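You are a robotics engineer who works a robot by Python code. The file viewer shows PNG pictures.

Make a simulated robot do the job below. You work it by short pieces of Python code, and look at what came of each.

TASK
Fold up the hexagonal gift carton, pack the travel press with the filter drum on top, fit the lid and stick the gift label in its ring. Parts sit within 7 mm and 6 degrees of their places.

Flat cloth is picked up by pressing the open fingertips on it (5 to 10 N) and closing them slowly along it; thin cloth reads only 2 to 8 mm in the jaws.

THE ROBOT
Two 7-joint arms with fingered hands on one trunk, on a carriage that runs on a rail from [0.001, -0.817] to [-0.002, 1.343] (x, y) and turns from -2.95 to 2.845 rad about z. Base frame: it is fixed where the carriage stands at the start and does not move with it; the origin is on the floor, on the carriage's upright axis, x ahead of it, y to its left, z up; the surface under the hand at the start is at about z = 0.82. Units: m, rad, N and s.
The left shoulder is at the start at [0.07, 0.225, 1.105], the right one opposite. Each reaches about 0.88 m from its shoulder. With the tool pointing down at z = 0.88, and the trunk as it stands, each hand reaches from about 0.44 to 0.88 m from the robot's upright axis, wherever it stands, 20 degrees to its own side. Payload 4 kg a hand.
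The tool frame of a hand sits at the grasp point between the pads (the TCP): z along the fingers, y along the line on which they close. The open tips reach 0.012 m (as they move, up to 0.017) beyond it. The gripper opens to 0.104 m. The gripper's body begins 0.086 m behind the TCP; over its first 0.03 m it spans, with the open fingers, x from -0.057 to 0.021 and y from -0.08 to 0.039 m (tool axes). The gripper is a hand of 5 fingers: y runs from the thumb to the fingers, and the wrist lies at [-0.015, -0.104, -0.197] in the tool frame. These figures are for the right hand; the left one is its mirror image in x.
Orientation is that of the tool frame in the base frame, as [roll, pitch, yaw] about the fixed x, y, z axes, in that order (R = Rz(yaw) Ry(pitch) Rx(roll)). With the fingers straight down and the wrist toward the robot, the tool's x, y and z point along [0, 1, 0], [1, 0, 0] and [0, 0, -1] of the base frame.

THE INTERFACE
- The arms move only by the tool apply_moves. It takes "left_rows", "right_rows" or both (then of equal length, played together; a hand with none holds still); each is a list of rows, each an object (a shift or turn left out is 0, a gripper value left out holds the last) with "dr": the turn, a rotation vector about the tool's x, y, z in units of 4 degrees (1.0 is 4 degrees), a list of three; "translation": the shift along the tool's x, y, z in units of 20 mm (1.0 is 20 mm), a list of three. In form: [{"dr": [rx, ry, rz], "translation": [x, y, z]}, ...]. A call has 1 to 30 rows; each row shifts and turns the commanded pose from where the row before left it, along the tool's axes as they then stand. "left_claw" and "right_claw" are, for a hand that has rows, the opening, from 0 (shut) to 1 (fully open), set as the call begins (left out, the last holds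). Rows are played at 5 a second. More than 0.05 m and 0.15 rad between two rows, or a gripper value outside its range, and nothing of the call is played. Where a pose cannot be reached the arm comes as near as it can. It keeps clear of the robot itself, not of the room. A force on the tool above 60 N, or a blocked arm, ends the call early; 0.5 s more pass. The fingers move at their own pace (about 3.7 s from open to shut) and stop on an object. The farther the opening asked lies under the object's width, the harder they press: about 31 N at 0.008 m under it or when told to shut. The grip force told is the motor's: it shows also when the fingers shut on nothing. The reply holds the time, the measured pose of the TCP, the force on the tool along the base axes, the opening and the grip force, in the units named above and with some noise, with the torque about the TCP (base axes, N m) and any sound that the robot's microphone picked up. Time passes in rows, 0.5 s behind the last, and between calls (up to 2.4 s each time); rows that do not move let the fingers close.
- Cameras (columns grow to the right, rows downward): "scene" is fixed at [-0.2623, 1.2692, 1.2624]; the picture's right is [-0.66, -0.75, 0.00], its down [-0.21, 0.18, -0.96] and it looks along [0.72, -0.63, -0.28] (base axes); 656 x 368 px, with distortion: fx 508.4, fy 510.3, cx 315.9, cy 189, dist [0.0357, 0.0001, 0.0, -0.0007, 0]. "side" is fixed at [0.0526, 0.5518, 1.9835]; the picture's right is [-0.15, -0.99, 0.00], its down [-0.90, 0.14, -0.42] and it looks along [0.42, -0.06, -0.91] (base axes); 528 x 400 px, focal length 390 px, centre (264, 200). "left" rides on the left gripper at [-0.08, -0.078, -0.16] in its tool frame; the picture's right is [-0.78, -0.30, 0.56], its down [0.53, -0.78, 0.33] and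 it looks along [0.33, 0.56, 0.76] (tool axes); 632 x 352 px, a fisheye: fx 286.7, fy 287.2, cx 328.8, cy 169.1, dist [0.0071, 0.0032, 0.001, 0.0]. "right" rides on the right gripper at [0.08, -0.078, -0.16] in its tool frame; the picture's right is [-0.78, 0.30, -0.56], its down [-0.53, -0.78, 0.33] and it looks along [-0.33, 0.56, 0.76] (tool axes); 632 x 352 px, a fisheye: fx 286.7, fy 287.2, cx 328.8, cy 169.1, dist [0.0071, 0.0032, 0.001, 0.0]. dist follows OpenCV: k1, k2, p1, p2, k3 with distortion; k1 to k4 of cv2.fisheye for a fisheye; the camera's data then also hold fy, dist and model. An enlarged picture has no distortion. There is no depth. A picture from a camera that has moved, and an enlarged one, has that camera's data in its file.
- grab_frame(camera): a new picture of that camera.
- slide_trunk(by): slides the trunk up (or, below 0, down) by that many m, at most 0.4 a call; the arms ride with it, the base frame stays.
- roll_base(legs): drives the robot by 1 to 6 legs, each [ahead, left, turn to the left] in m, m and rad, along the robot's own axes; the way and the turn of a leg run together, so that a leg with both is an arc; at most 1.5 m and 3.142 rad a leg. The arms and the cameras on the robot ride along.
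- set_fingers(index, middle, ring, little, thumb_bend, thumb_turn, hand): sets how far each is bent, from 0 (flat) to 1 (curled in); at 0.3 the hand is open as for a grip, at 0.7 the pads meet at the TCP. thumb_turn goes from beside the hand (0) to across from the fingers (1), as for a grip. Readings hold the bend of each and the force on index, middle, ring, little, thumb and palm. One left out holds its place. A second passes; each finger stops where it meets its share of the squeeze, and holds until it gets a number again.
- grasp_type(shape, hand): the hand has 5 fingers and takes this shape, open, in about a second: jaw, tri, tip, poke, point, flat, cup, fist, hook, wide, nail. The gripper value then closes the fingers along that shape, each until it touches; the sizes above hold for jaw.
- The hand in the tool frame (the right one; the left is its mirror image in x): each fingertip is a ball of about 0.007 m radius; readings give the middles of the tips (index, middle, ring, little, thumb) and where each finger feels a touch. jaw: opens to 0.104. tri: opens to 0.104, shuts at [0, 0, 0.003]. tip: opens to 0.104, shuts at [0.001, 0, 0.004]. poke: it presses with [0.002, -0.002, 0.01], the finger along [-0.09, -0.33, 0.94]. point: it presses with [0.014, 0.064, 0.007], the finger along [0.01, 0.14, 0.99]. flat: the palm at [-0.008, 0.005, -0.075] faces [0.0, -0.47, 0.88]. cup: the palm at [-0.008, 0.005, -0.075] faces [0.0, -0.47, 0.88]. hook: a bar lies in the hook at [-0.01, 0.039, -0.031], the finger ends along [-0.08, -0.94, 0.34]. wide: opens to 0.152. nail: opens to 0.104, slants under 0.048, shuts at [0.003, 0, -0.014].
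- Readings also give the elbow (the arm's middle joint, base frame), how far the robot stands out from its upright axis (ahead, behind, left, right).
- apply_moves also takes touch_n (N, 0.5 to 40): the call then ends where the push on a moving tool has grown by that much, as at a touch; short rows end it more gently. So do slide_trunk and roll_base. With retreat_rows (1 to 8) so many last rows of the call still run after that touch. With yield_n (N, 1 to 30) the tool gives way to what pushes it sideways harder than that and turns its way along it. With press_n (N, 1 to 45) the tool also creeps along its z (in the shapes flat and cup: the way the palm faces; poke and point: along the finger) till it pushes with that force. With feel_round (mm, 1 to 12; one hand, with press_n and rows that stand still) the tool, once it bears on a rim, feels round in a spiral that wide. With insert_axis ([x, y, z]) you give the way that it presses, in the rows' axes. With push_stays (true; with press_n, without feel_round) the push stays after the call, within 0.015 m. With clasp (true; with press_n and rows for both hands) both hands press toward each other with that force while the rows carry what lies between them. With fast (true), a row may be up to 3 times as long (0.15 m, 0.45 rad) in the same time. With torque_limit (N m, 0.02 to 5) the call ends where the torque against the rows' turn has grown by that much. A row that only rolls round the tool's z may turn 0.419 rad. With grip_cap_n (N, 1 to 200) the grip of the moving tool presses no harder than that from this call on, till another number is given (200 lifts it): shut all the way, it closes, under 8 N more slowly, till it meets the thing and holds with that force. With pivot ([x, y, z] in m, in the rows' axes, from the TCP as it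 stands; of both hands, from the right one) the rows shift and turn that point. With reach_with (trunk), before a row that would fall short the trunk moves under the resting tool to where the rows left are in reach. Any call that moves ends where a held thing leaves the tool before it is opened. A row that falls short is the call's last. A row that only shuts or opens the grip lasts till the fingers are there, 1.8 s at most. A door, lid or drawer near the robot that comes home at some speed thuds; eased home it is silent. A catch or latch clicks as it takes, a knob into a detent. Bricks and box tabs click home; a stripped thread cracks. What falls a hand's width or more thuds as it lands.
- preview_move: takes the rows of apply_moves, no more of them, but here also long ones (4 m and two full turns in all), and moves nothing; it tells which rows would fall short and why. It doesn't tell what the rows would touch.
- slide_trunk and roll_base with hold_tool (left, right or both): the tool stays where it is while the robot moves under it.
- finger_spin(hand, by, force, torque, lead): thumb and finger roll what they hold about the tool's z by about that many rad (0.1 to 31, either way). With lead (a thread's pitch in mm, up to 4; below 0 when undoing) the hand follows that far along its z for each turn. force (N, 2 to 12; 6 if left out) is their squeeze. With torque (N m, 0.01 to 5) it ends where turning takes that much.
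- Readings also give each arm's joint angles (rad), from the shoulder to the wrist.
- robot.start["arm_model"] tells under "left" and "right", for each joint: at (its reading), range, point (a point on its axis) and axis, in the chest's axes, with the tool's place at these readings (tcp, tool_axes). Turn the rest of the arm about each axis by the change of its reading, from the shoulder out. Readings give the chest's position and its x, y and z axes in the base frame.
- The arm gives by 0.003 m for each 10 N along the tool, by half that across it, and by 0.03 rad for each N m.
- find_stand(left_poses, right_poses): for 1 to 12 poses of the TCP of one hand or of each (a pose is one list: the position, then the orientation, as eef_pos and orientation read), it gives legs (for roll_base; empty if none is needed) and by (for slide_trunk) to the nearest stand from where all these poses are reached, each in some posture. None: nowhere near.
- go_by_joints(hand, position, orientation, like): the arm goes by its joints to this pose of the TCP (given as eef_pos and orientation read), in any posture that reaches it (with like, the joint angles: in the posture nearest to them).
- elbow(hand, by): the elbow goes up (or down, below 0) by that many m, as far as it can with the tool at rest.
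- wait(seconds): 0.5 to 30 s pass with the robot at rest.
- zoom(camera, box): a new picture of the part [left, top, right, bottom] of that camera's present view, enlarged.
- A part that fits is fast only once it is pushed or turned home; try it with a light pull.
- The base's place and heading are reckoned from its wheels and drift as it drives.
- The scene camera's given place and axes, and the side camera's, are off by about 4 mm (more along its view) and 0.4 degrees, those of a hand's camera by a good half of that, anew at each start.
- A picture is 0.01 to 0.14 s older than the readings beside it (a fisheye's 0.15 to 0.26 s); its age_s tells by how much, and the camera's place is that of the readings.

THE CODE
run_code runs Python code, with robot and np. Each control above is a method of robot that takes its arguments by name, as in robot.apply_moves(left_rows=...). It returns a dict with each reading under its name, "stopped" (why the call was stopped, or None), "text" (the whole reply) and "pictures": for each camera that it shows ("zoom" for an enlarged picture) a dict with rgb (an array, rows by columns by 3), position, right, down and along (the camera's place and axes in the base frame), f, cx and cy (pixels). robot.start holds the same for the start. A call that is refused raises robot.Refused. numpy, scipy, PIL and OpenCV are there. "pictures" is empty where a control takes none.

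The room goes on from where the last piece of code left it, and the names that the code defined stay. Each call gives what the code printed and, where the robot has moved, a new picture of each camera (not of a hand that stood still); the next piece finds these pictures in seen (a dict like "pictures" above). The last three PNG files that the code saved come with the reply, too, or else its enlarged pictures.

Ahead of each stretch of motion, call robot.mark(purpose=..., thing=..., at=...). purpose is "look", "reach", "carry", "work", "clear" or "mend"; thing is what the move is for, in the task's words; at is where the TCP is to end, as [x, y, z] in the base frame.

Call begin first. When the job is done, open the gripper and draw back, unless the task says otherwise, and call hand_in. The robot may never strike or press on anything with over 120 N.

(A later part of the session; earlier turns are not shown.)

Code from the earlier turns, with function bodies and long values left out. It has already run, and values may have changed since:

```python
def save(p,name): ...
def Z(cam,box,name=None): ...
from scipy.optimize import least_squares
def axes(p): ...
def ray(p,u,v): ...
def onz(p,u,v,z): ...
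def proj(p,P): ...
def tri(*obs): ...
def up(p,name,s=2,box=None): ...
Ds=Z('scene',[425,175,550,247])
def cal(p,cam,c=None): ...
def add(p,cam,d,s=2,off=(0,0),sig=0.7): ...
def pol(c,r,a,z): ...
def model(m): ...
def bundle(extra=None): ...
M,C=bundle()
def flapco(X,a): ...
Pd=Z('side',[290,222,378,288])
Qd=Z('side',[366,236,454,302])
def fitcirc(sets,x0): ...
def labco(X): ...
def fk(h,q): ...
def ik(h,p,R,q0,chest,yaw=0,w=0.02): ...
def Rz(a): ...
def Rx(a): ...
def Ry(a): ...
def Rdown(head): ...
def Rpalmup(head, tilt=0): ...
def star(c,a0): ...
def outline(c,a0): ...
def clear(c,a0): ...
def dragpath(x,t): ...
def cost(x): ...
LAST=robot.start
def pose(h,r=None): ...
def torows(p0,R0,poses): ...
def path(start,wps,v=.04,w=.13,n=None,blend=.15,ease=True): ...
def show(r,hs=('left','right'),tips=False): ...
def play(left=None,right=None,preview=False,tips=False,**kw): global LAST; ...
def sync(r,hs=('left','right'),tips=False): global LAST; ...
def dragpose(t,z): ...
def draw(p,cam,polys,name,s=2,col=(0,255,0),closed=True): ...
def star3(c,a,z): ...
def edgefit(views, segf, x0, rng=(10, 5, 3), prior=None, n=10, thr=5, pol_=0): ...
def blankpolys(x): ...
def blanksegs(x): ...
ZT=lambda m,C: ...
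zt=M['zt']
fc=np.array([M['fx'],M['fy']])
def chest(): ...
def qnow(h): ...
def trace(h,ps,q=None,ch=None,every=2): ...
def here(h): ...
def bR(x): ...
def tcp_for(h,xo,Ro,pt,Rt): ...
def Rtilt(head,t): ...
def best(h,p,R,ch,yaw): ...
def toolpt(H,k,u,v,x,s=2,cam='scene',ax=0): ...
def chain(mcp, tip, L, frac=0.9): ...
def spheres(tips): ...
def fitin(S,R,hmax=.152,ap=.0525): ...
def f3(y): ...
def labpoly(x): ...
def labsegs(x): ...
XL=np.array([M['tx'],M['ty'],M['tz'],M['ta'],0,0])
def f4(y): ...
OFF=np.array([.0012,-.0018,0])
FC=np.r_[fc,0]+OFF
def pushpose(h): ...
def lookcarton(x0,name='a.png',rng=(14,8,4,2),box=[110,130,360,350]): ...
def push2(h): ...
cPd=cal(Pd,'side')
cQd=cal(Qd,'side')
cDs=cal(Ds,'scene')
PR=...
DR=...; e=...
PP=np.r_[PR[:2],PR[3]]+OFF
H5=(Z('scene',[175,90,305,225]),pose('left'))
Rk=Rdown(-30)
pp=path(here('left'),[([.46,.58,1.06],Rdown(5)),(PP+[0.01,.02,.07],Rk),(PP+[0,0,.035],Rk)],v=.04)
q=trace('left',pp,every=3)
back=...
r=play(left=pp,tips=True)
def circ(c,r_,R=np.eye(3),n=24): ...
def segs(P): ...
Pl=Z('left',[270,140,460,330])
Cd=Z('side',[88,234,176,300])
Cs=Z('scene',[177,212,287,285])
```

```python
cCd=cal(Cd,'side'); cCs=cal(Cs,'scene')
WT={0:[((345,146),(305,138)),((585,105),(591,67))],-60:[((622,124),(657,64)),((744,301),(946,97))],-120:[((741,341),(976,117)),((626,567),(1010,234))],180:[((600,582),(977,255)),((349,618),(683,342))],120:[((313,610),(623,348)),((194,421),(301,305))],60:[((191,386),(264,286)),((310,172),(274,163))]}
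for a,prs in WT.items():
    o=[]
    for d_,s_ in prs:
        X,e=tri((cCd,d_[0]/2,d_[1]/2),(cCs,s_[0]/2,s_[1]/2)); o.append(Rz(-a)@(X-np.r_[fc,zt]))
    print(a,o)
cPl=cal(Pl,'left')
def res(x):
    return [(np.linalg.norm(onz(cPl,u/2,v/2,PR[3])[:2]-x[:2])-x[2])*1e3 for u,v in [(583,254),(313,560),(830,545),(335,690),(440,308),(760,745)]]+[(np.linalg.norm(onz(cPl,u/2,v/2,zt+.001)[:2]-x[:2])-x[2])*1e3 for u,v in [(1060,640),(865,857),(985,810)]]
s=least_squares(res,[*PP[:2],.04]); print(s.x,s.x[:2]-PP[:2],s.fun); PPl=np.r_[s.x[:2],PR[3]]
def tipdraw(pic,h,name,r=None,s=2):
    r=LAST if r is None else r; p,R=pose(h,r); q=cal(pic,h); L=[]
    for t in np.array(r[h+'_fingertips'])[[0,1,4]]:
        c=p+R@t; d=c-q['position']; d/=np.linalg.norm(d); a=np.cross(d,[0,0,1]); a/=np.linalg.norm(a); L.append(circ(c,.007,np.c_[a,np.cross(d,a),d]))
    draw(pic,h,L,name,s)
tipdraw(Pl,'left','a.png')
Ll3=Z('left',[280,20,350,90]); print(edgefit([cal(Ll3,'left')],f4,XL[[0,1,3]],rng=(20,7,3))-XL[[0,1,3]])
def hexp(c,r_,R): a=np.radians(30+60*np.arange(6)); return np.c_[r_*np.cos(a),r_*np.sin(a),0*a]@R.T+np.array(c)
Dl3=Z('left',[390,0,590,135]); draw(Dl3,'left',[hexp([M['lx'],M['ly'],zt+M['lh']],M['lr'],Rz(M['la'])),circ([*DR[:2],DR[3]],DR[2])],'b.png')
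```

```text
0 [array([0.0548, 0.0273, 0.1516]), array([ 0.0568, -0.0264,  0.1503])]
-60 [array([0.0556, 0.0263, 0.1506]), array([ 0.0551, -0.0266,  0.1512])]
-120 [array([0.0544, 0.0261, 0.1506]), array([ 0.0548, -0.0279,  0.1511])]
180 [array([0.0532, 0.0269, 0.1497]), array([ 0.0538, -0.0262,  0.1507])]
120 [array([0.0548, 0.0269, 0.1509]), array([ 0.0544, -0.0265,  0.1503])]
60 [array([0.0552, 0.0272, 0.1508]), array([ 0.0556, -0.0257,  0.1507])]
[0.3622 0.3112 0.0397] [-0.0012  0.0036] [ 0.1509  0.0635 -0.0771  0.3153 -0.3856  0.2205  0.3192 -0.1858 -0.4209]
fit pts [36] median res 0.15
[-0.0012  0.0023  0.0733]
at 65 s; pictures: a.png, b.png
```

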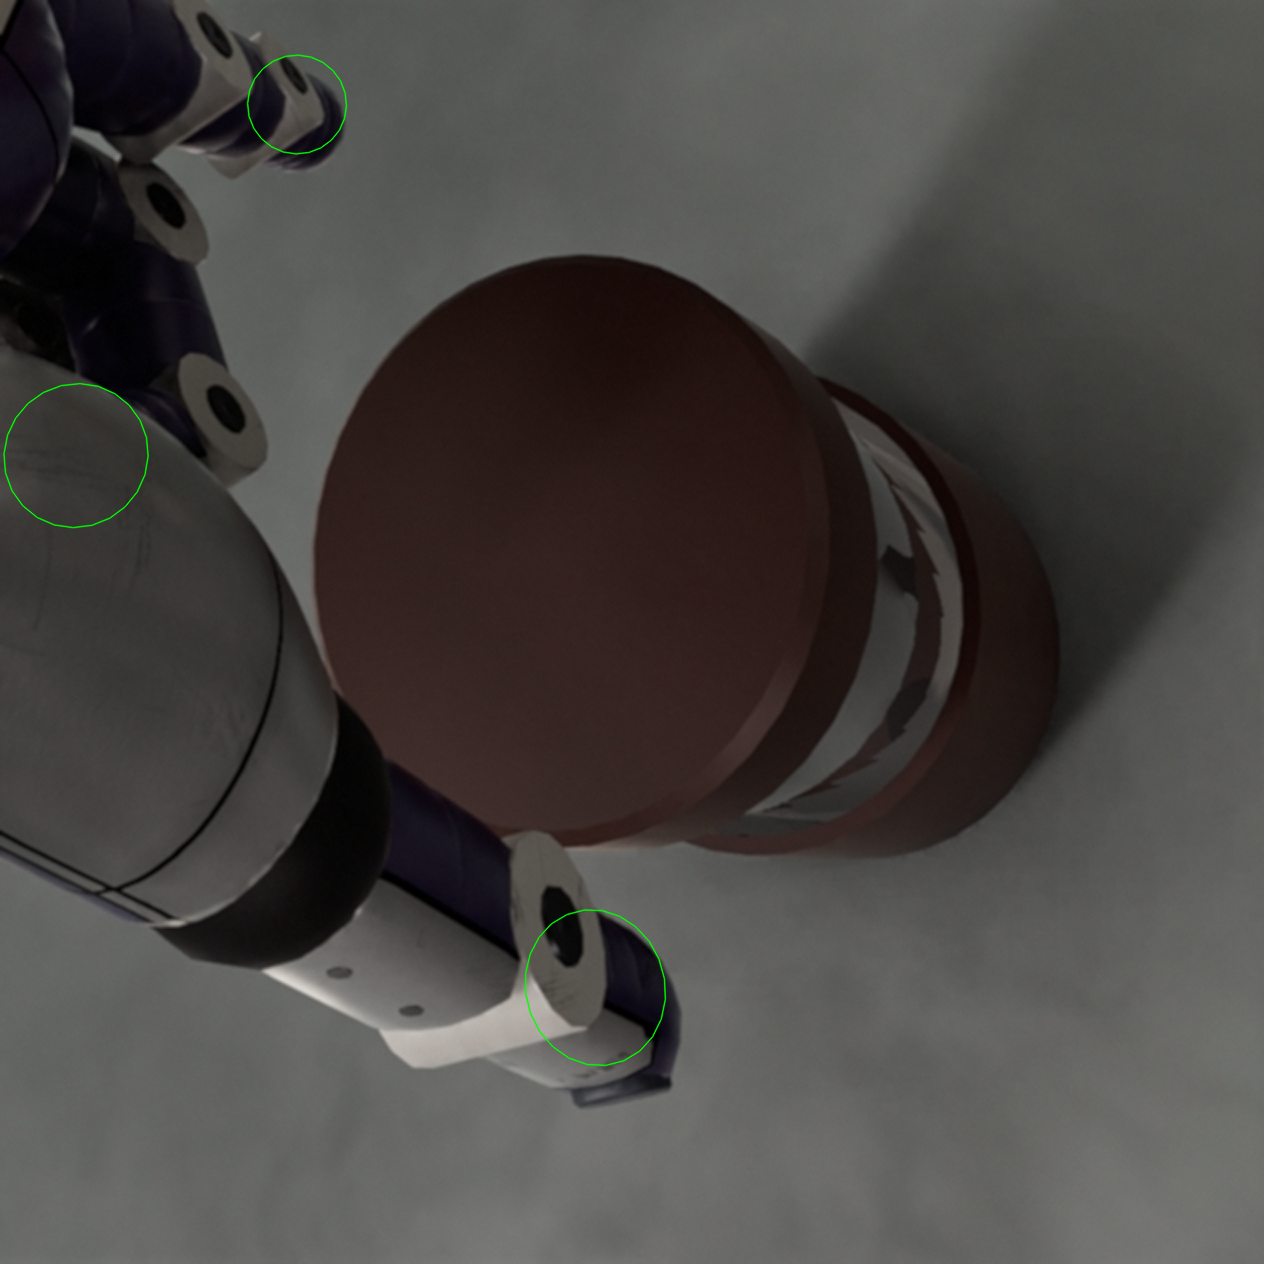

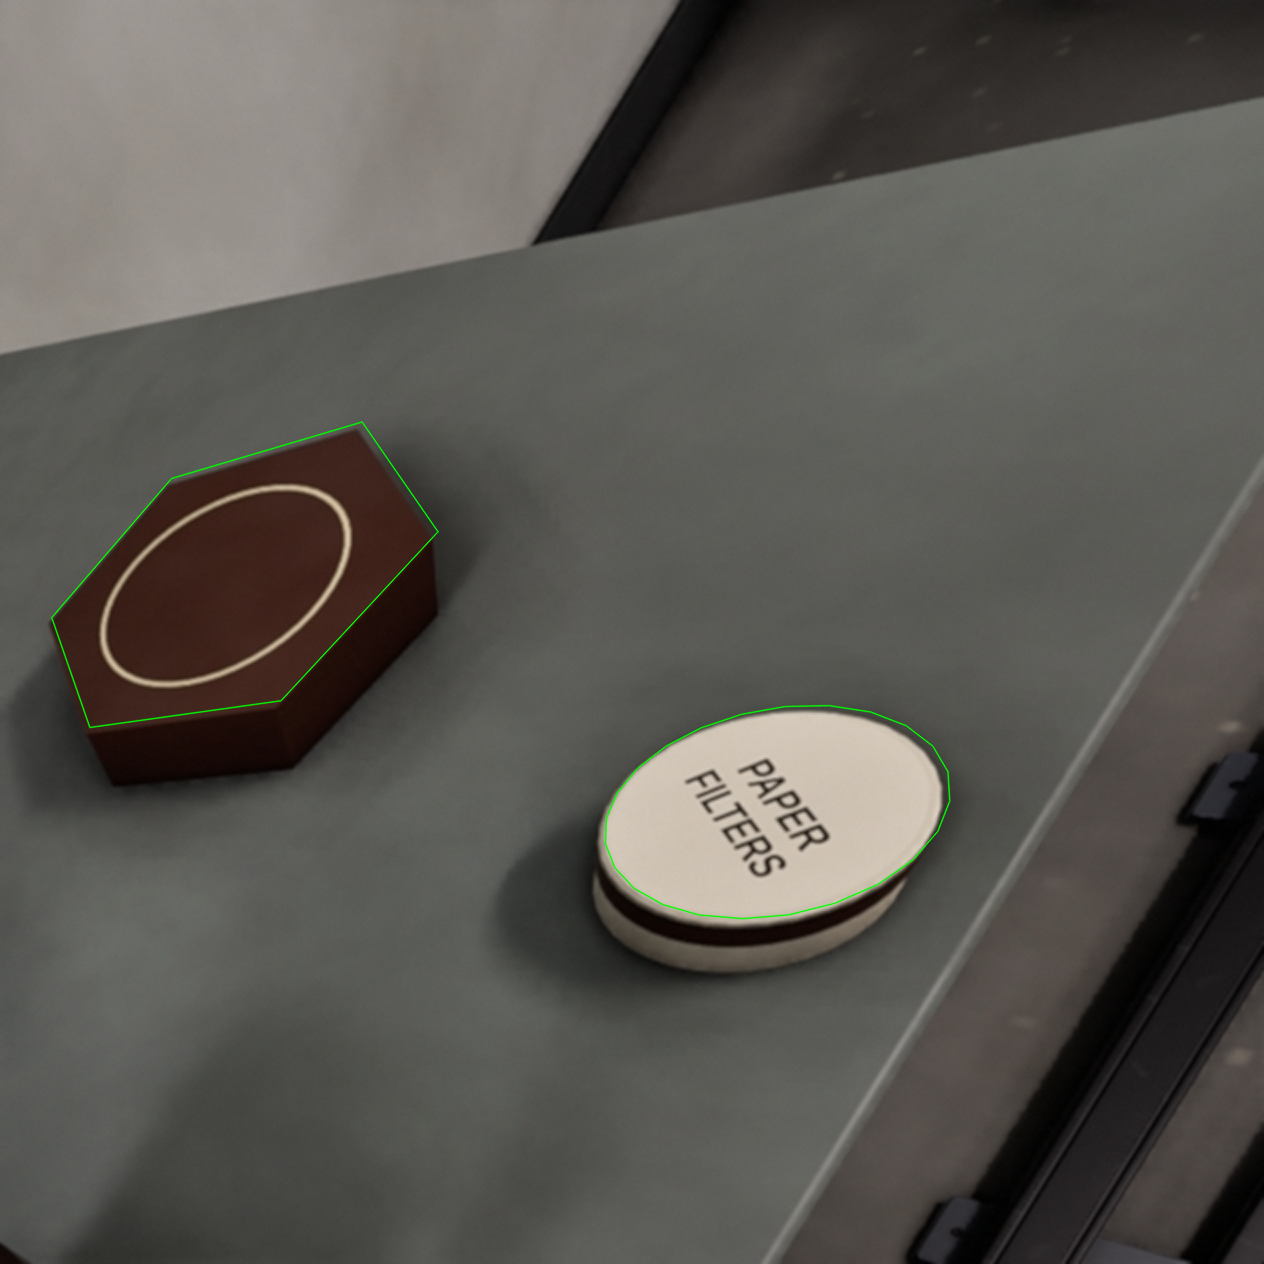

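```python
pg=np.r_[PPl[:2],.931]+Rk@[.0008,.0015,0]
r=play(left=path(here('left'),[(pg,Rk)],v=.012))
r=play(left=path(here('left'),[(pg,Rk)],n=6,ease=False),left_claw=0.6,grip_cap_n=18,tips=True)
Z('left',[270,140,460,330],'a.png')
```

```text
left 5 rows; off by [ 0.0002 -0.0019 -0.0014] 0.0071
t 66.1 stopped None | chest axes: [[1.0, 0.0007, 0.0], [-0.0007, 1.0, 0.0], [0.0, 0.0, 1.0]]
   left joints allow a turn about the tool's z of [4.538, -1.745]
  left [0.3641 0.3092 0.9296] [3.141 0.002 1.054] F [0.1, 0.2, 0.2] T [0.0, -0.02, 0.0] open 0.0985 grip 0.0 ff [0.0, 0.0, 0.1, 0.0, 0.0, 0.0]
     q [0.202, 0.883, -0.951, 2.281, 0.255, -1.072, 0.689] elbow [0.1258, 0.6578, 1.1336]
  chest [-0.0005, 0.1787, 1.3553] [0.0009, 0.1807, -0.004]
left 6 rows; off by [0.0005 0.002  0.0002] 0.0045
t 67.8 stopped None | chest axes: [[1.0, 0.0007, 0.0], [-0.0007, 1.0, 0.0001], [0.0, -0.0001, 1.0]]
   left_touch [[0.0005, 0.0402, 0.0047], None, None, None, [0.0002, -0.0393, 0.0024]]
   left joints allow a turn about the tool's z of [4.538, -1.745]
  left [0.3644 0.3131 0.9312] [-3.14   0.     1.043] F [-0.5, -0.5, 1.1] T [-0.05, -0.08, -0.02] open 0.0772 grip 17.7 ff [15.7, 0.0, 0.0, 0.0, 15.5, 0.0]
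     q [0.209, 0.894, -0.949, 2.285, 0.274, -1.068, 0.679] elbow [0.1297, 0.66, 1.1355]
     tips [[0.0006, 0.0434, 0.0053], [0.0092, -0.0045, -0.0562], [0.0248, -0.0075, -0.0637], [0.0355, -0.0076, -0.0684], [-0.0006, -0.0439, 0.0028]] bend [0.4, 0.99, 1.0, 1.0, 0.42, 0.99]
  chest [-0.0006, 0.1785, 1.3553] [0.0009, 0.1807, -0.004]
at 68 s; pictures: scene, left, side, a.png
```

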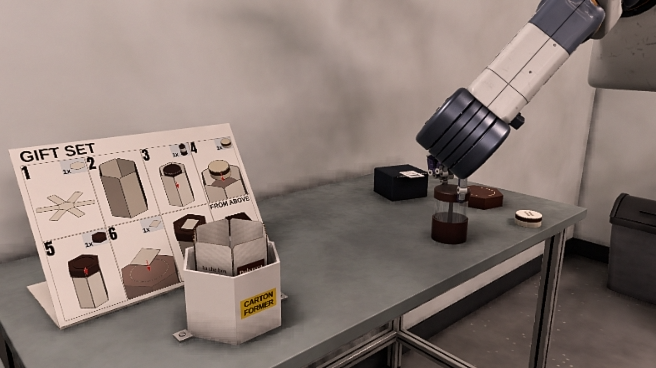

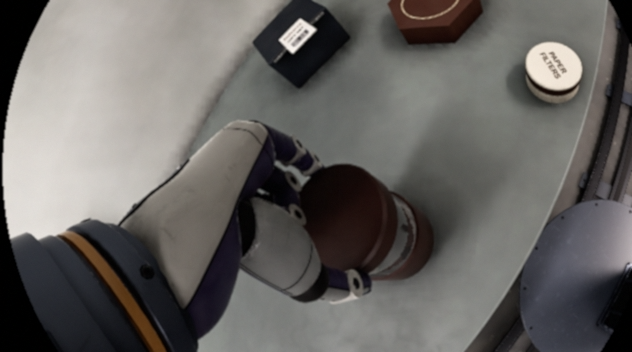

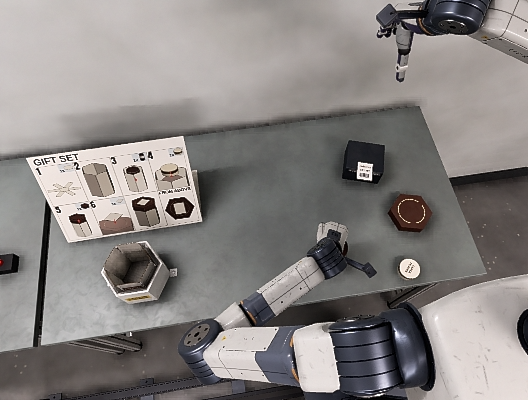

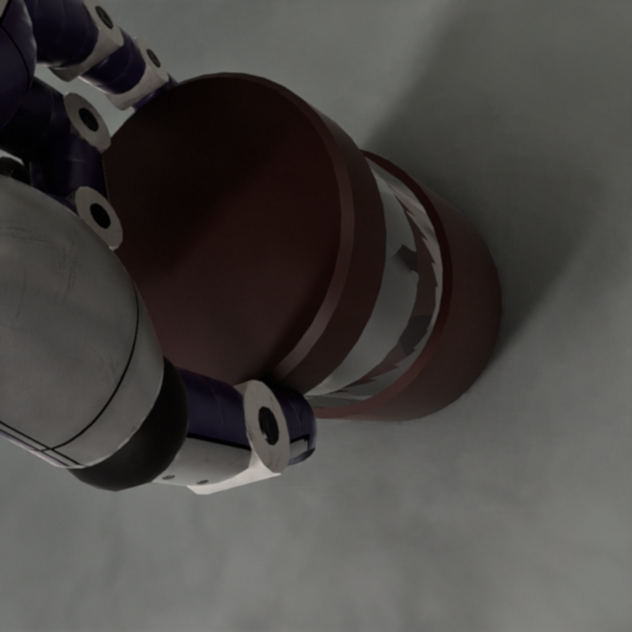

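```python
robot.mark(purpose='carry',thing='travel press into the gift carton',at=[float(FC[0]),float(FC[1]),0.933])
p,R=here('left'); Rc=Rdown(30)
r=play(left=path((p,R),[(p+[0,0,.02],Rk)],n=4),tips=True)
if r['stopped'] is None and r['left_opening']>.074 and r['left_finger forces'][0]>8:
    pp=path(here('left'),[([.46,.55,1.08],Rdown(0)),(FC+[0.01,-.14,1.108],Rdown(25)),(FC+[0,0,1.103],Rc)],v=.03)
    r=play(left=pp,tips=True)
Ps=Z('scene',[160,110,310,260]); Pl=Z('left',[270,130,480,340]); up(Ps,'a.png'); up(Pl,'b.png')
```

```text
left 4 rows; off by [-0.0006 -0.002  -0.0005] 0.0058
t 69.1 stopped None | chest axes: [[1.0, 0.0008, -0.0002], [-0.0008, 1.0, -0.0001], [0.0002, 0.0001, 1.0]]
   left_touch [[-0.0004, 0.0397, 0.005], None, None, None, [-0.0005, -0.0393, 0.0029]]
   left joints allow a turn about the tool's z of [4.712, -1.745]
  left [0.3638 0.3111 0.9507] [-3.136 -0.001  1.046] F [0.4, 0.8, -2.5] T [0.05, -0.01, 0.0] open 0.0772 grip 17.6 ff [15.7, 0.0, 0.0, 0.0, 15.6, 0.1]
     q [0.25, 0.911, -0.949, 2.335, 0.312, -1.122, 0.691] elbow [0.1361, 0.6652, 1.1449]
     tips [[0.0006, 0.0434, 0.0053], [0.0094, -0.0029, -0.0582], [0.0245, -0.0036, -0.0662], [0.0364, -0.0063, -0.0712], [-0.0006, -0.0439, 0.0028]] bend [0.41, 1.0, 1.0, 1.0, 0.42, 0.99]
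  chest [0.0011, 0.1796, 1.3543] [0.0009, 0.1808, -0.004]
left 22 rows; off by [-0.0017  0.0031 -0.0025] 0.0061
t 74.0 stopped None | chest axes: [[1.0, 0.0007, -0.0001], [-0.0007, 1.0, -0.0002], [0.0001, 0.0002, 1.0]]
   left_touch [[-0.0001, 0.0392, 0.0044], None, None, None, [0.0001, -0.0391, 0.0041]]
   left joints allow a turn about the tool's z of [0.0, 0.0]
  left [0.3907 0.8766 1.1005] [3.137 0.003 2.097] F [0.2, 0.4, -2.4] T [0.01, 0.04, 0.0] open 0.0796 grip 17.8 ff [15.7, 0.1, 0.1, 0.0, 15.6, 0.1]
     q [0.3, 1.972, -0.962, 1.599, 1.737, -0.34, 0.394] elbow [0.0443, 0.7215, 1.4708]
     tips [[0.0006, 0.0434, 0.0053], [0.0094, -0.0029, -0.0582], [0.0245, -0.0036, -0.0662], [0.0364, -0.0063, -0.0712], [0.0004, -0.0441, 0.004]] bend [0.4, 1.0, 1.0, 1.0, 0.41, 1.0]
  chest [0.001, 0.1797, 1.3545] [0.0009, 0.1808, -0.004]
at 74 s; pictures: scene, left, side, a.png, b.png
```

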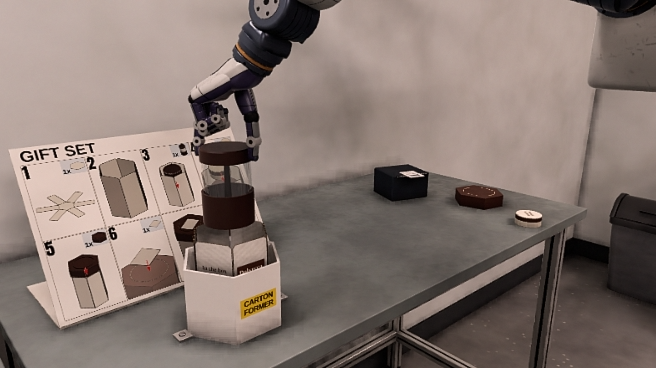

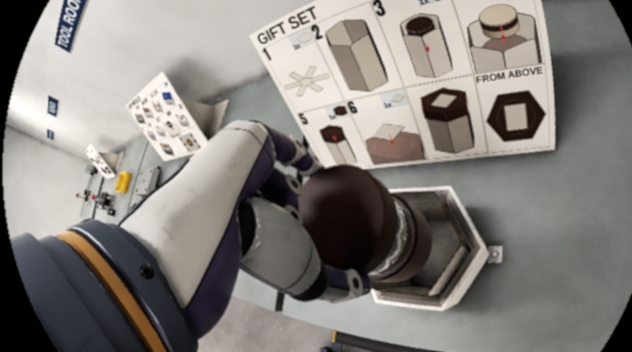

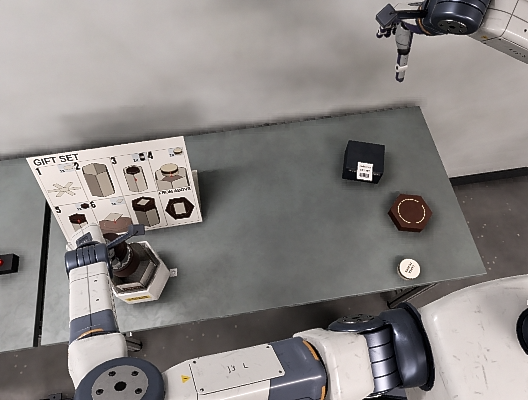

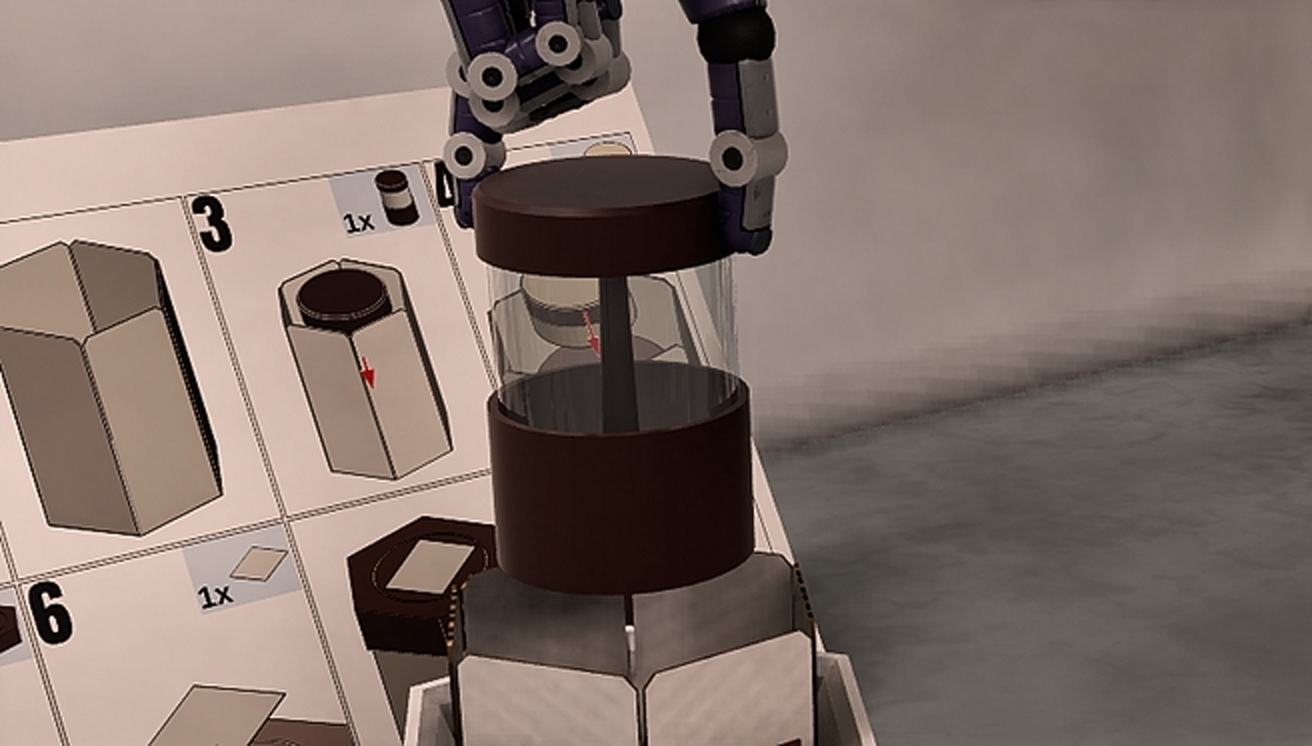

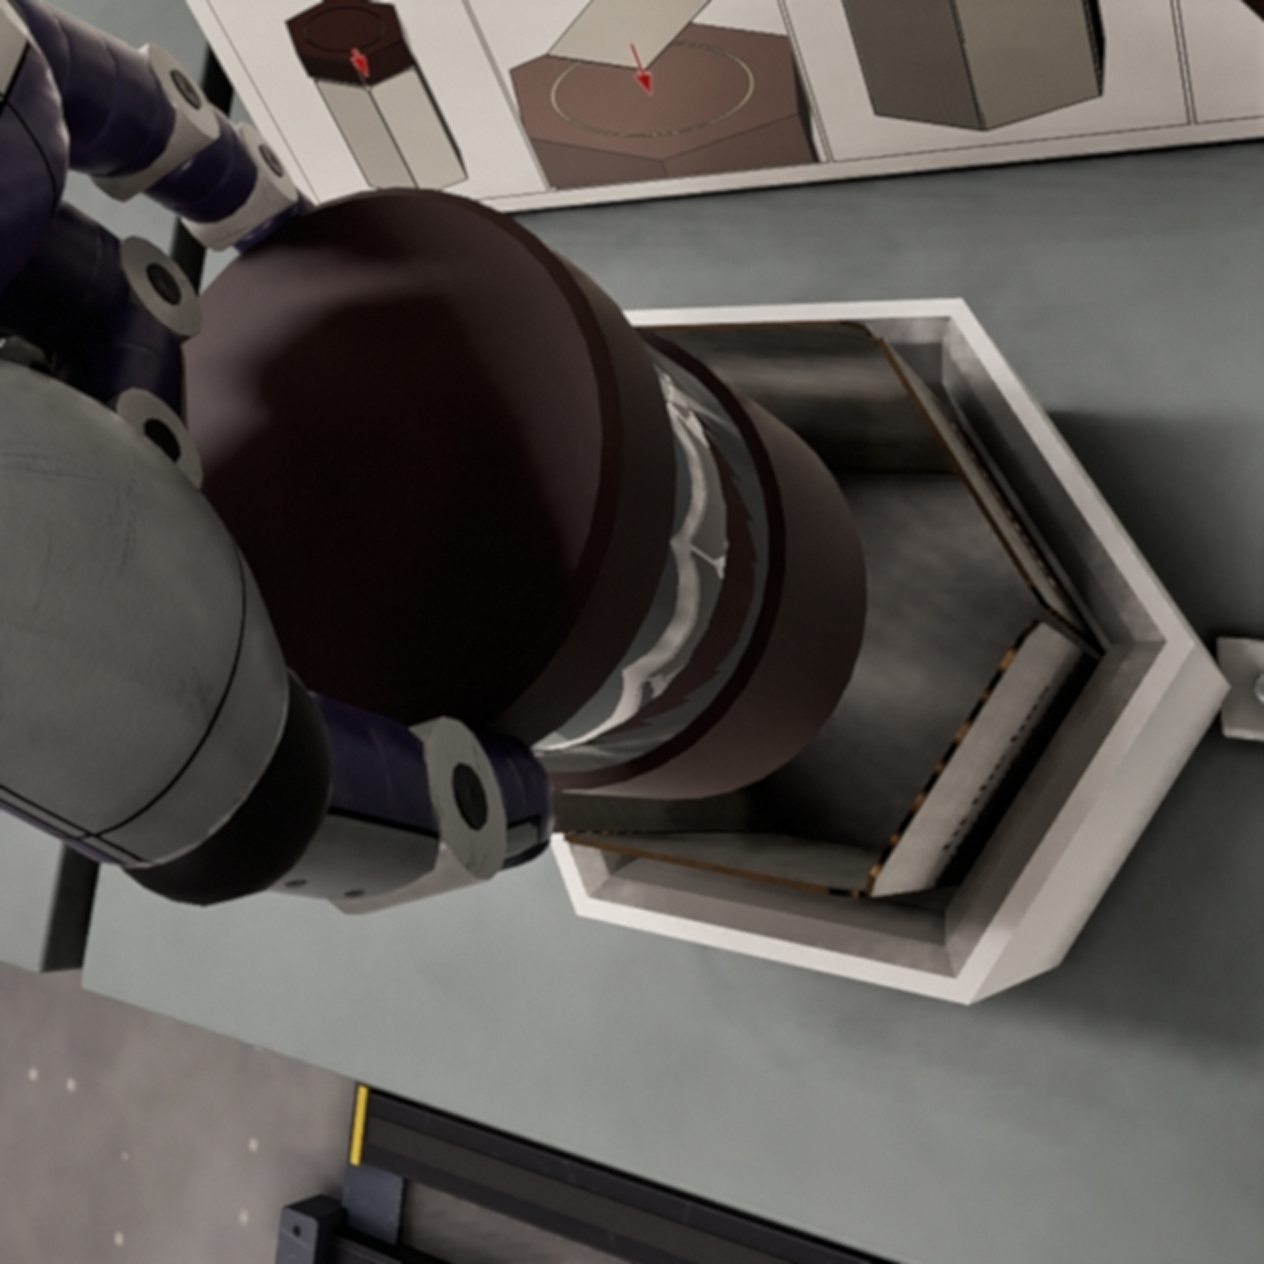

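```python
def formeroff(pic,cam,pts):
    q=cal(pic,cam); W=model(M)
    s=least_squares(lambda x:np.concatenate([proj(q,W['F'+k]+x)[0]-np.array(uv)/2 for k,uv in pts.items()]+[x[2:]/.001]),np.zeros(3)); print('former off',s.x,np.abs(s.fun).max().round(2)); return s.x
o=formeroff(Pl,'left',dict(B=(963,298),D=(969,1005),E=(577,914)))
q=cal(Pl,'left'); q['position']=q['position']-o; qs=cal(Ps,'scene'); Hh=PR[3]-zt
def res(x):
    r_=[]
    for cam,pts,c in [(q,[(405,187),(625,440),(590,590),(215,272),(510,218)],x[:3]),(q,[(866,600),(690,799),(800,752)],[x[3],x[4],x[2]-Hh]),(qs,[(474,192),(600,219)],x[:3]),(qs,[(497,560),(753,548),(620,595)],[x[3],x[4],x[2]-Hh])]:
        P=proj(cam,circ(c,.04,n=720))
        for uv in pts: r_.append(np.linalg.norm(P-np.array(uv)/2,axis=1).min())
    return r_
s=least_squares(res,[.389,.878,1.105,.389,.878],diff_step=1e-4); print(s.x,s.fun.round(1),'top off',s.x[:2]-fc,'bottom off',s.x[3:]-fc,'tcp off',pose('left')[0][:2]-o[:2]-fc)
draw(Ps,'scene',[circ(s.x[:3],.04,n=48),circ([s.x[3],s.x[4],s.x[2]-Hh],.04,n=48)],'a.png'); SP=s.x
```

```text
former off [ 0.     -0.0017  0.0003] 0.62
[0.3897 0.8774 1.1053 0.3886 0.8784] [0.6 1.5 0.9 1.8 0.6 0.4 0.4 0.3 0.7 1.6 1.  0.4 0.6] top off [-0.0015  0.0022] bottom off [-0.0026  0.0031] tcp off [-0.0006  0.003 ]
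at 74 s; pictures: a.png
```

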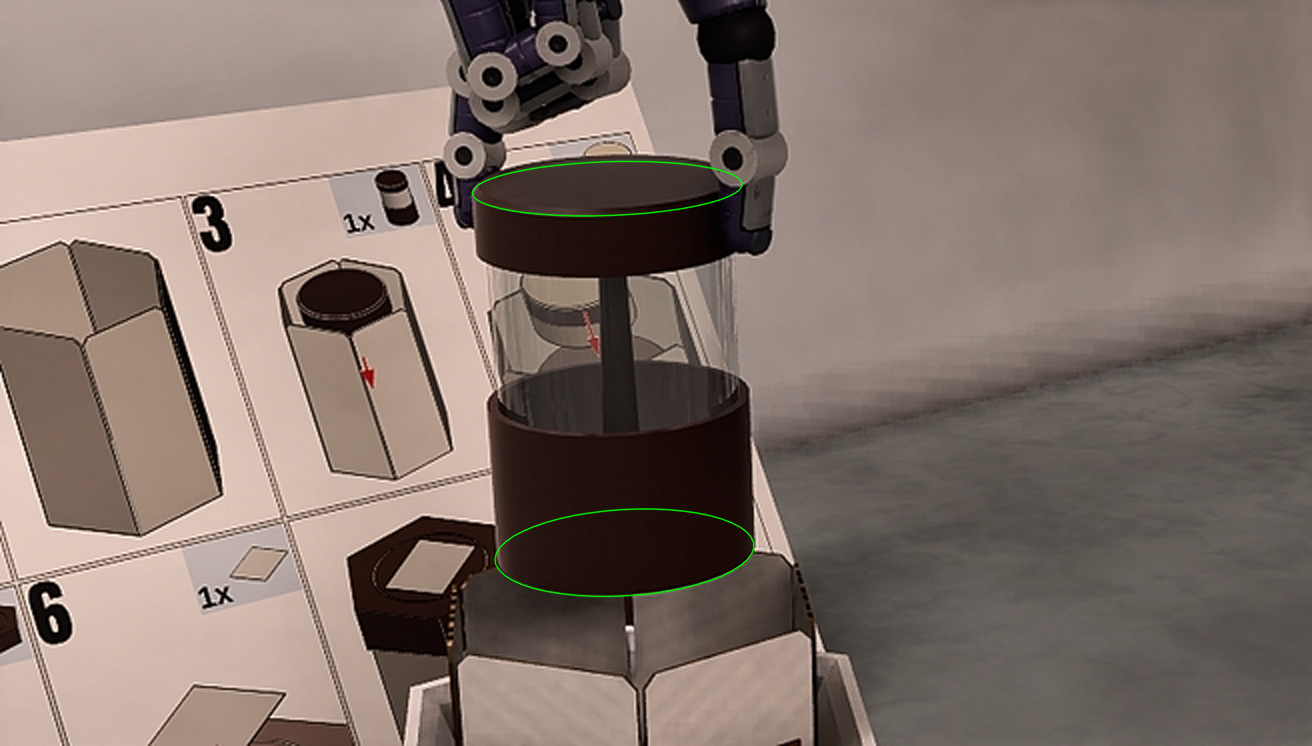

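```python
tgt=pose('left')[0][:2]+[.002,-.0026]
r=play(left=path(here('left'),[(np.r_[tgt,.992],Rc)],v=.018))
r=play(left=path(here('left'),[(np.r_[tgt,.985],Rc),(np.r_[tgt,.942],Rc)],n=9,ease=False,blend=0),touch_n=4,tips=True)
Z('scene',[160,170,310,300],'a.png'); Pl=Z('left',[200,80,470,350]); up(Pl,'b.png')
```

```text
left 8 rows; off by [-0.0017 -0.0016 -0.0003] 0.0089
t 75.9 stopped None | chest axes: [[1.0, 0.0008, -0.0002], [-0.0008, 1.0, -0.0004], [0.0002, 0.0004, 1.0]]
   left_touch [[0.0011, 0.0402, 0.0042], None, None, None, [-0.0001, -0.0389, 0.0046]]
   left joints allow a turn about the tool's z of [0.0, 0.0]
  left [0.391  0.8724 0.9917] [-3.135  0.006  2.095] F [0.9, -0.6, -2.0] T [0.02, 0.01, -0.02] open 0.0796 grip 18.3 ff [15.6, 0.0, 0.0, 0.0, 15.6, 0.0]
     q [0.178, 1.758, -0.967, 1.492, 1.344, -0.223, 0.712] elbow [0.0703, 0.7412, 1.4003]
  chest [0.0011, 0.1799, 1.3545] [0.0009, 0.1808, -0.004]
left 9 rows; off by [ 0.0001  0.0007 -0.0001] 0.0043
t 78.3 stopped None | chest axes: [[1.0, 0.0007, -0.0002], [-0.0007, 1.0, -0.0004], [0.0002, 0.0004, 1.0]]
   left_touch [[0.0, 0.0403, 0.0045], None, None, None, [-0.0001, -0.0383, 0.0035]]
   left joints allow a turn about the tool's z of [0.0, 0.0]
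  left [0.3928 0.8747 0.9419] [ 3.14  -0.004  2.095] F [0.1, 0.3, -2.6] T [0.0, -0.03, -0.02] open 0.0796 grip 18.5 ff [15.7, 0.1, 0.0, 0.0, 15.5, 0.0]
     q [0.187, 1.628, -0.99, 1.4, 1.14, -0.211, 0.841] elbow [0.0798, 0.7461, 1.3588]
     tips [[0.0006, 0.0434, 0.0053], [0.0094, -0.0029, -0.0582], [0.0245, -0.0036, -0.0662], [0.0364, -0.0063, -0.0712], [0.0004, -0.0441, 0.004]] bend [0.4, 1.0, 1.0, 1.0, 0.41, 1.0]
  chest [0.0011, 0.1799, 1.3545] [0.0009, 0.1807, -0.004]
at 78 s; pictures: scene, left, side, a.png, b.png
```

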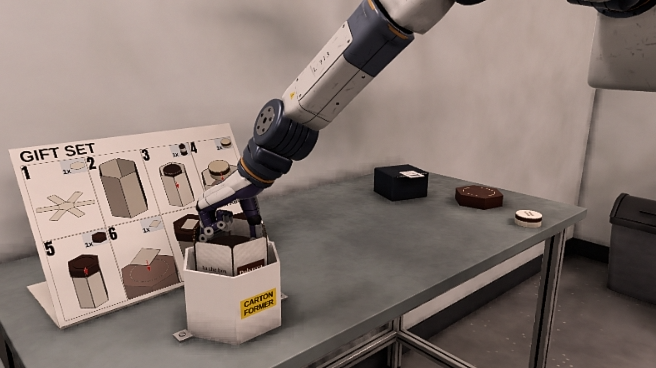

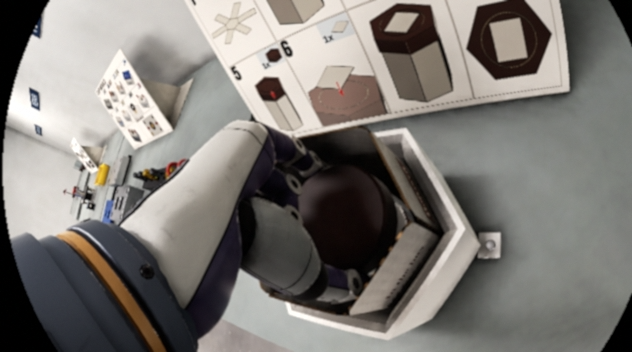

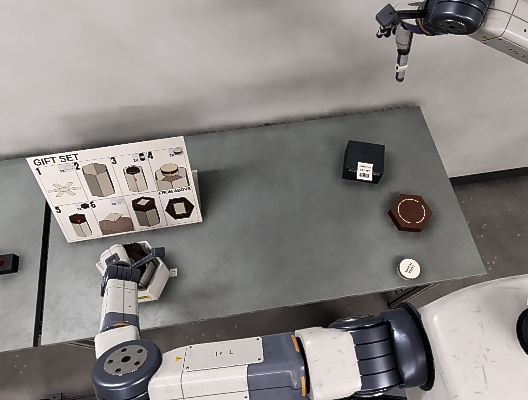

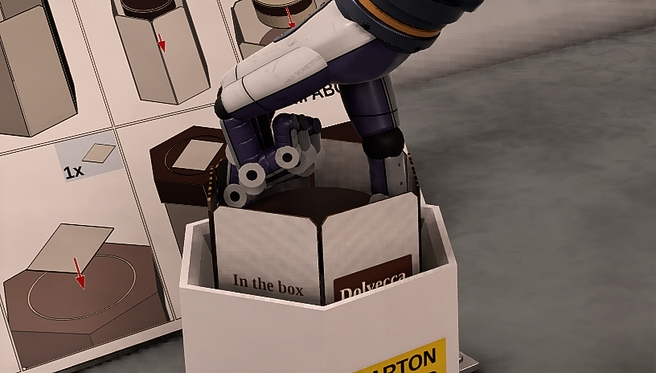

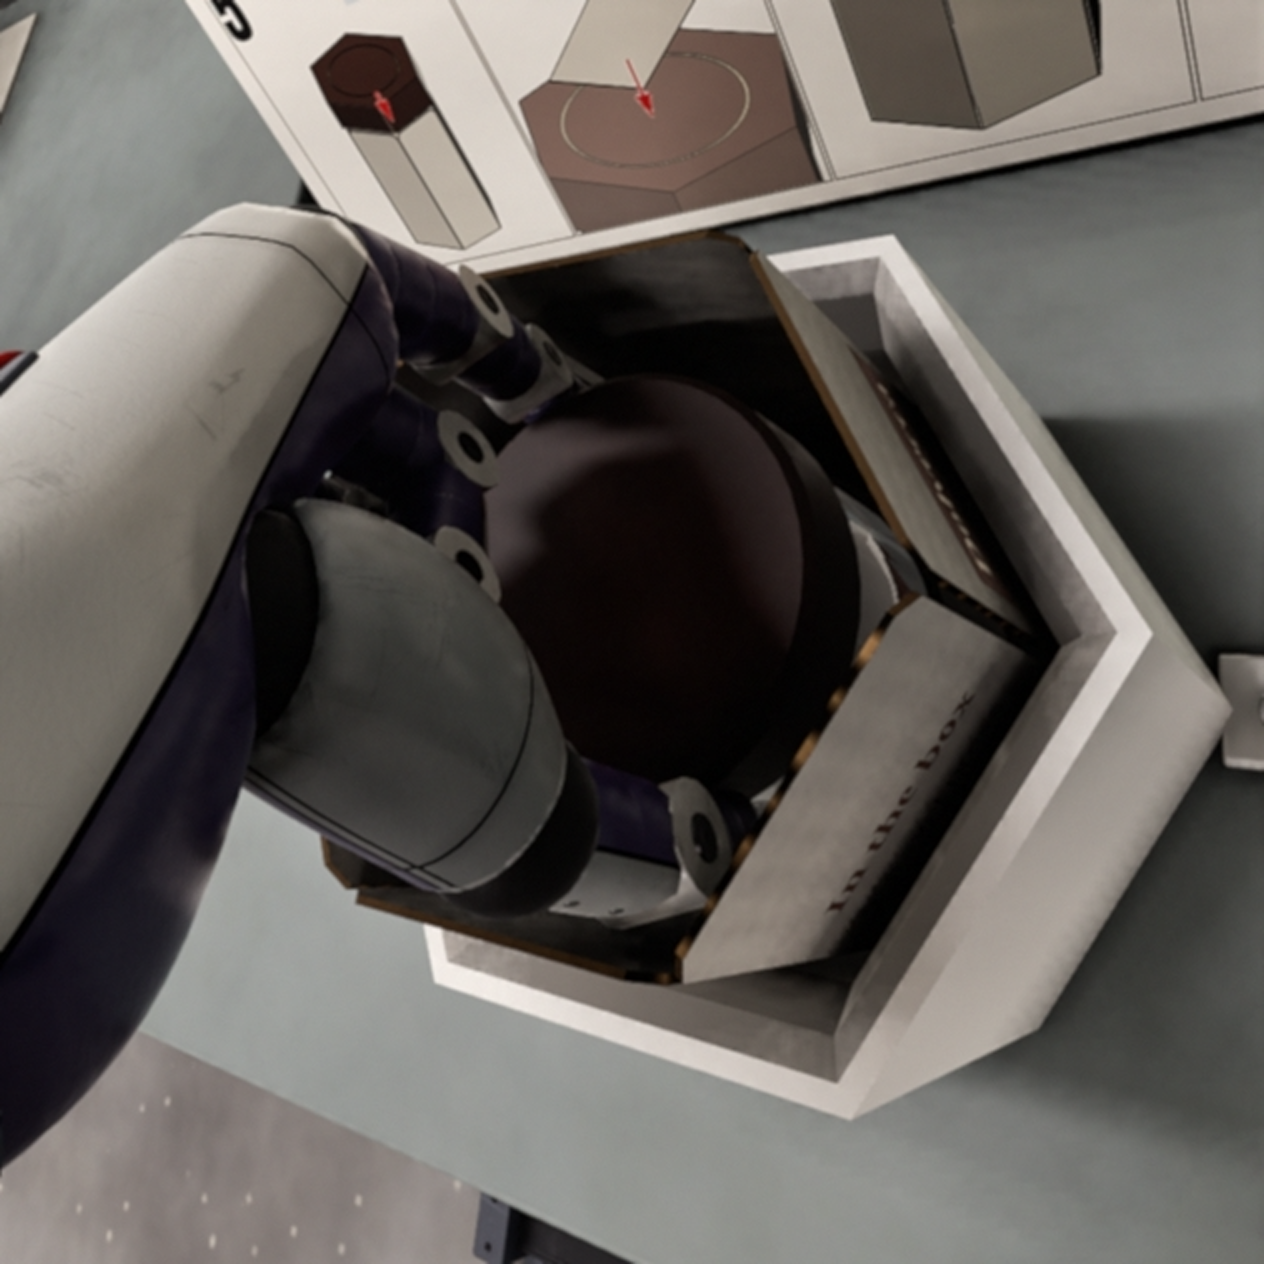

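```python
o=formeroff(Pl,'left',dict(B=(892,234),C=(1151,635),D=(850,1120),E=(436,982)))
print('tcp off',pose('left')[0][:2]-o[:2]-fc)
p,R=here('left')
r=play(left=path((p,R),[(p+[0,-.0003,-.016],R)],n=7,ease=False),touch_n=4,tips=True)
```

```text
former off [ 0.0016 -0.0011 -0.0006] 0.96
tcp off [0.     0.0005]
left 7 rows; off by [ 0.0001 -0.0007  0.006 ] 0.0
t 80.3 stopped stopped in row 7 (left hand): the force on the tool changed by as much as was asked; the commanded pose now lies on the row's line, as far along as the tool got | stopped in row 7 (left hand): the force on the tool changed by as much as was asked; the commanded pose now lies on the row's line, as far along as the tool got
   left_touch [[0.0001, 0.0409, 0.0044], None, None, None, [-0.0003, -0.0385, 0.0045]]
   left joints allow a turn about the tool's z of [0.0, 0.0]
   stopped in row 7 (left hand) the force on the tool changed by as much as was asked; the commanded pose now lies on the row's line, as far along as the tool got
  left [0.3929 0.8737 0.9319] [ 3.14  -0.004  2.095] F [-0.1, 0.9, -2.0] T [0.0, -0.01, -0.02] open 0.0796 grip 17.9 ff [15.8, 0.0, 0.0, 0.0, 15.5, 0.0]
     q [0.187, 1.604, -0.991, 1.379, 1.114, -0.206, 0.855] elbow [0.0813, 0.7432, 1.3528]
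     tips [[0.0006, 0.0434, 0.0053], [0.0094, -0.0029, -0.0582], [0.0245, -0.0036, -0.0662], [0.0364, -0.0063, -0.0712], [0.0004, -0.0441, 0.004]] bend [0.41, 1.0, 1.0, 1.0, 0.41, 1.0]
  chest [0.0009, 0.1797, 1.3544] [0.0009, 0.1808, -0.004]
at 80 s; pictures: scene, left, side
```

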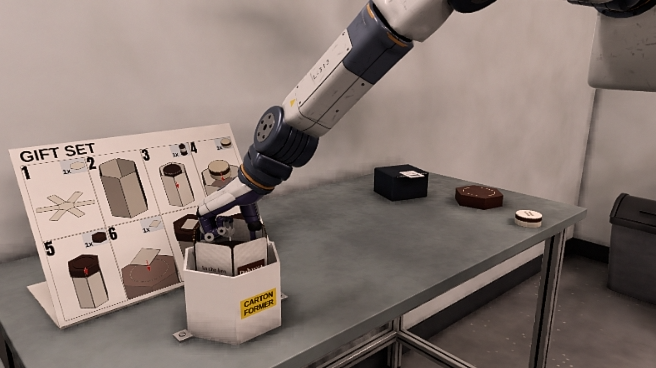

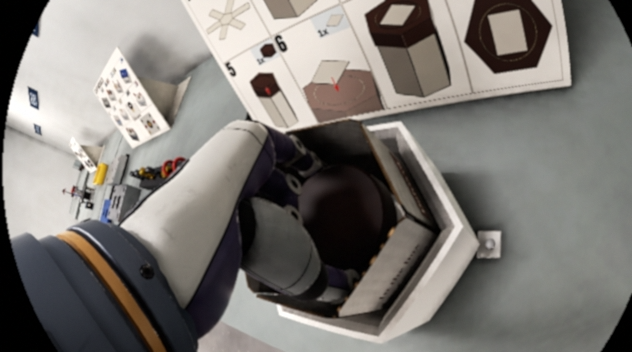

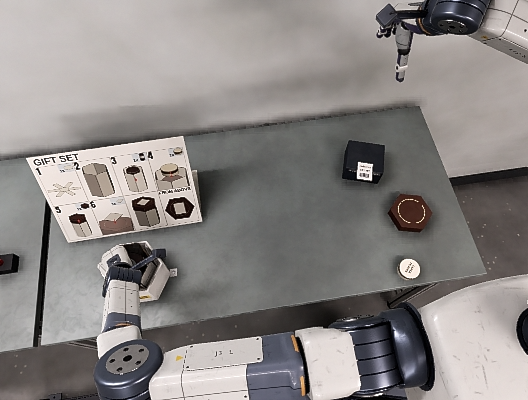

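```python
robot.mark(purpose='clear',thing='travel press',at=[float(FC[0]),float(FC[1]),1.01])
p,R=here('left')
r=play(left=[(p-[0,0,.0004],R)]*3,left_claw=0.81,tips=True)
```

```text
left 3 rows; off by [0.001  0.0007 0.0004] 0.0022
t 81.4 stopped None | chest axes: [[1.0, 0.0007, 0.0001], [-0.0007, 1.0, 0.0001], [-0.0001, -0.0001, 1.0]]
   left_mean force [0.18, -0.25, -0.02]
   left_touch [[0.0007, 0.0405, 0.0015], None, None, None, None]
   right_mean force [0.48, 0.27, 0.16]
   left joints allow a turn about the tool's z of [0.0, 0.0]
  left [0.3939 0.8744 0.9319] [ 3.141 -0.006  2.095] F [-0.7, -0.1, 0.1] T [0.02, 0.01, 0.03] open 0.0833 grip 0.1 ff [0.3, 0.0, 0.0, 0.0, 0.1, 0.1]
     q [0.185, 1.599, -0.991, 1.374, 1.115, -0.206, 0.852] elbow [0.0819, 0.742, 1.3512]
     tips [[0.0011, 0.0471, 0.0045], [0.0094, -0.0029, -0.0582], [0.0245, -0.0036, -0.0662], [0.0364, -0.0063, -0.0712], [-0.0003, -0.0463, 0.004]] bend [0.38, 1.0, 1.0, 1.0, 0.39, 0.99]
  chest [0.0008, 0.1794, 1.3545] [0.0009, 0.1807, -0.004]
at 81 s; pictures: scene, left, side
```

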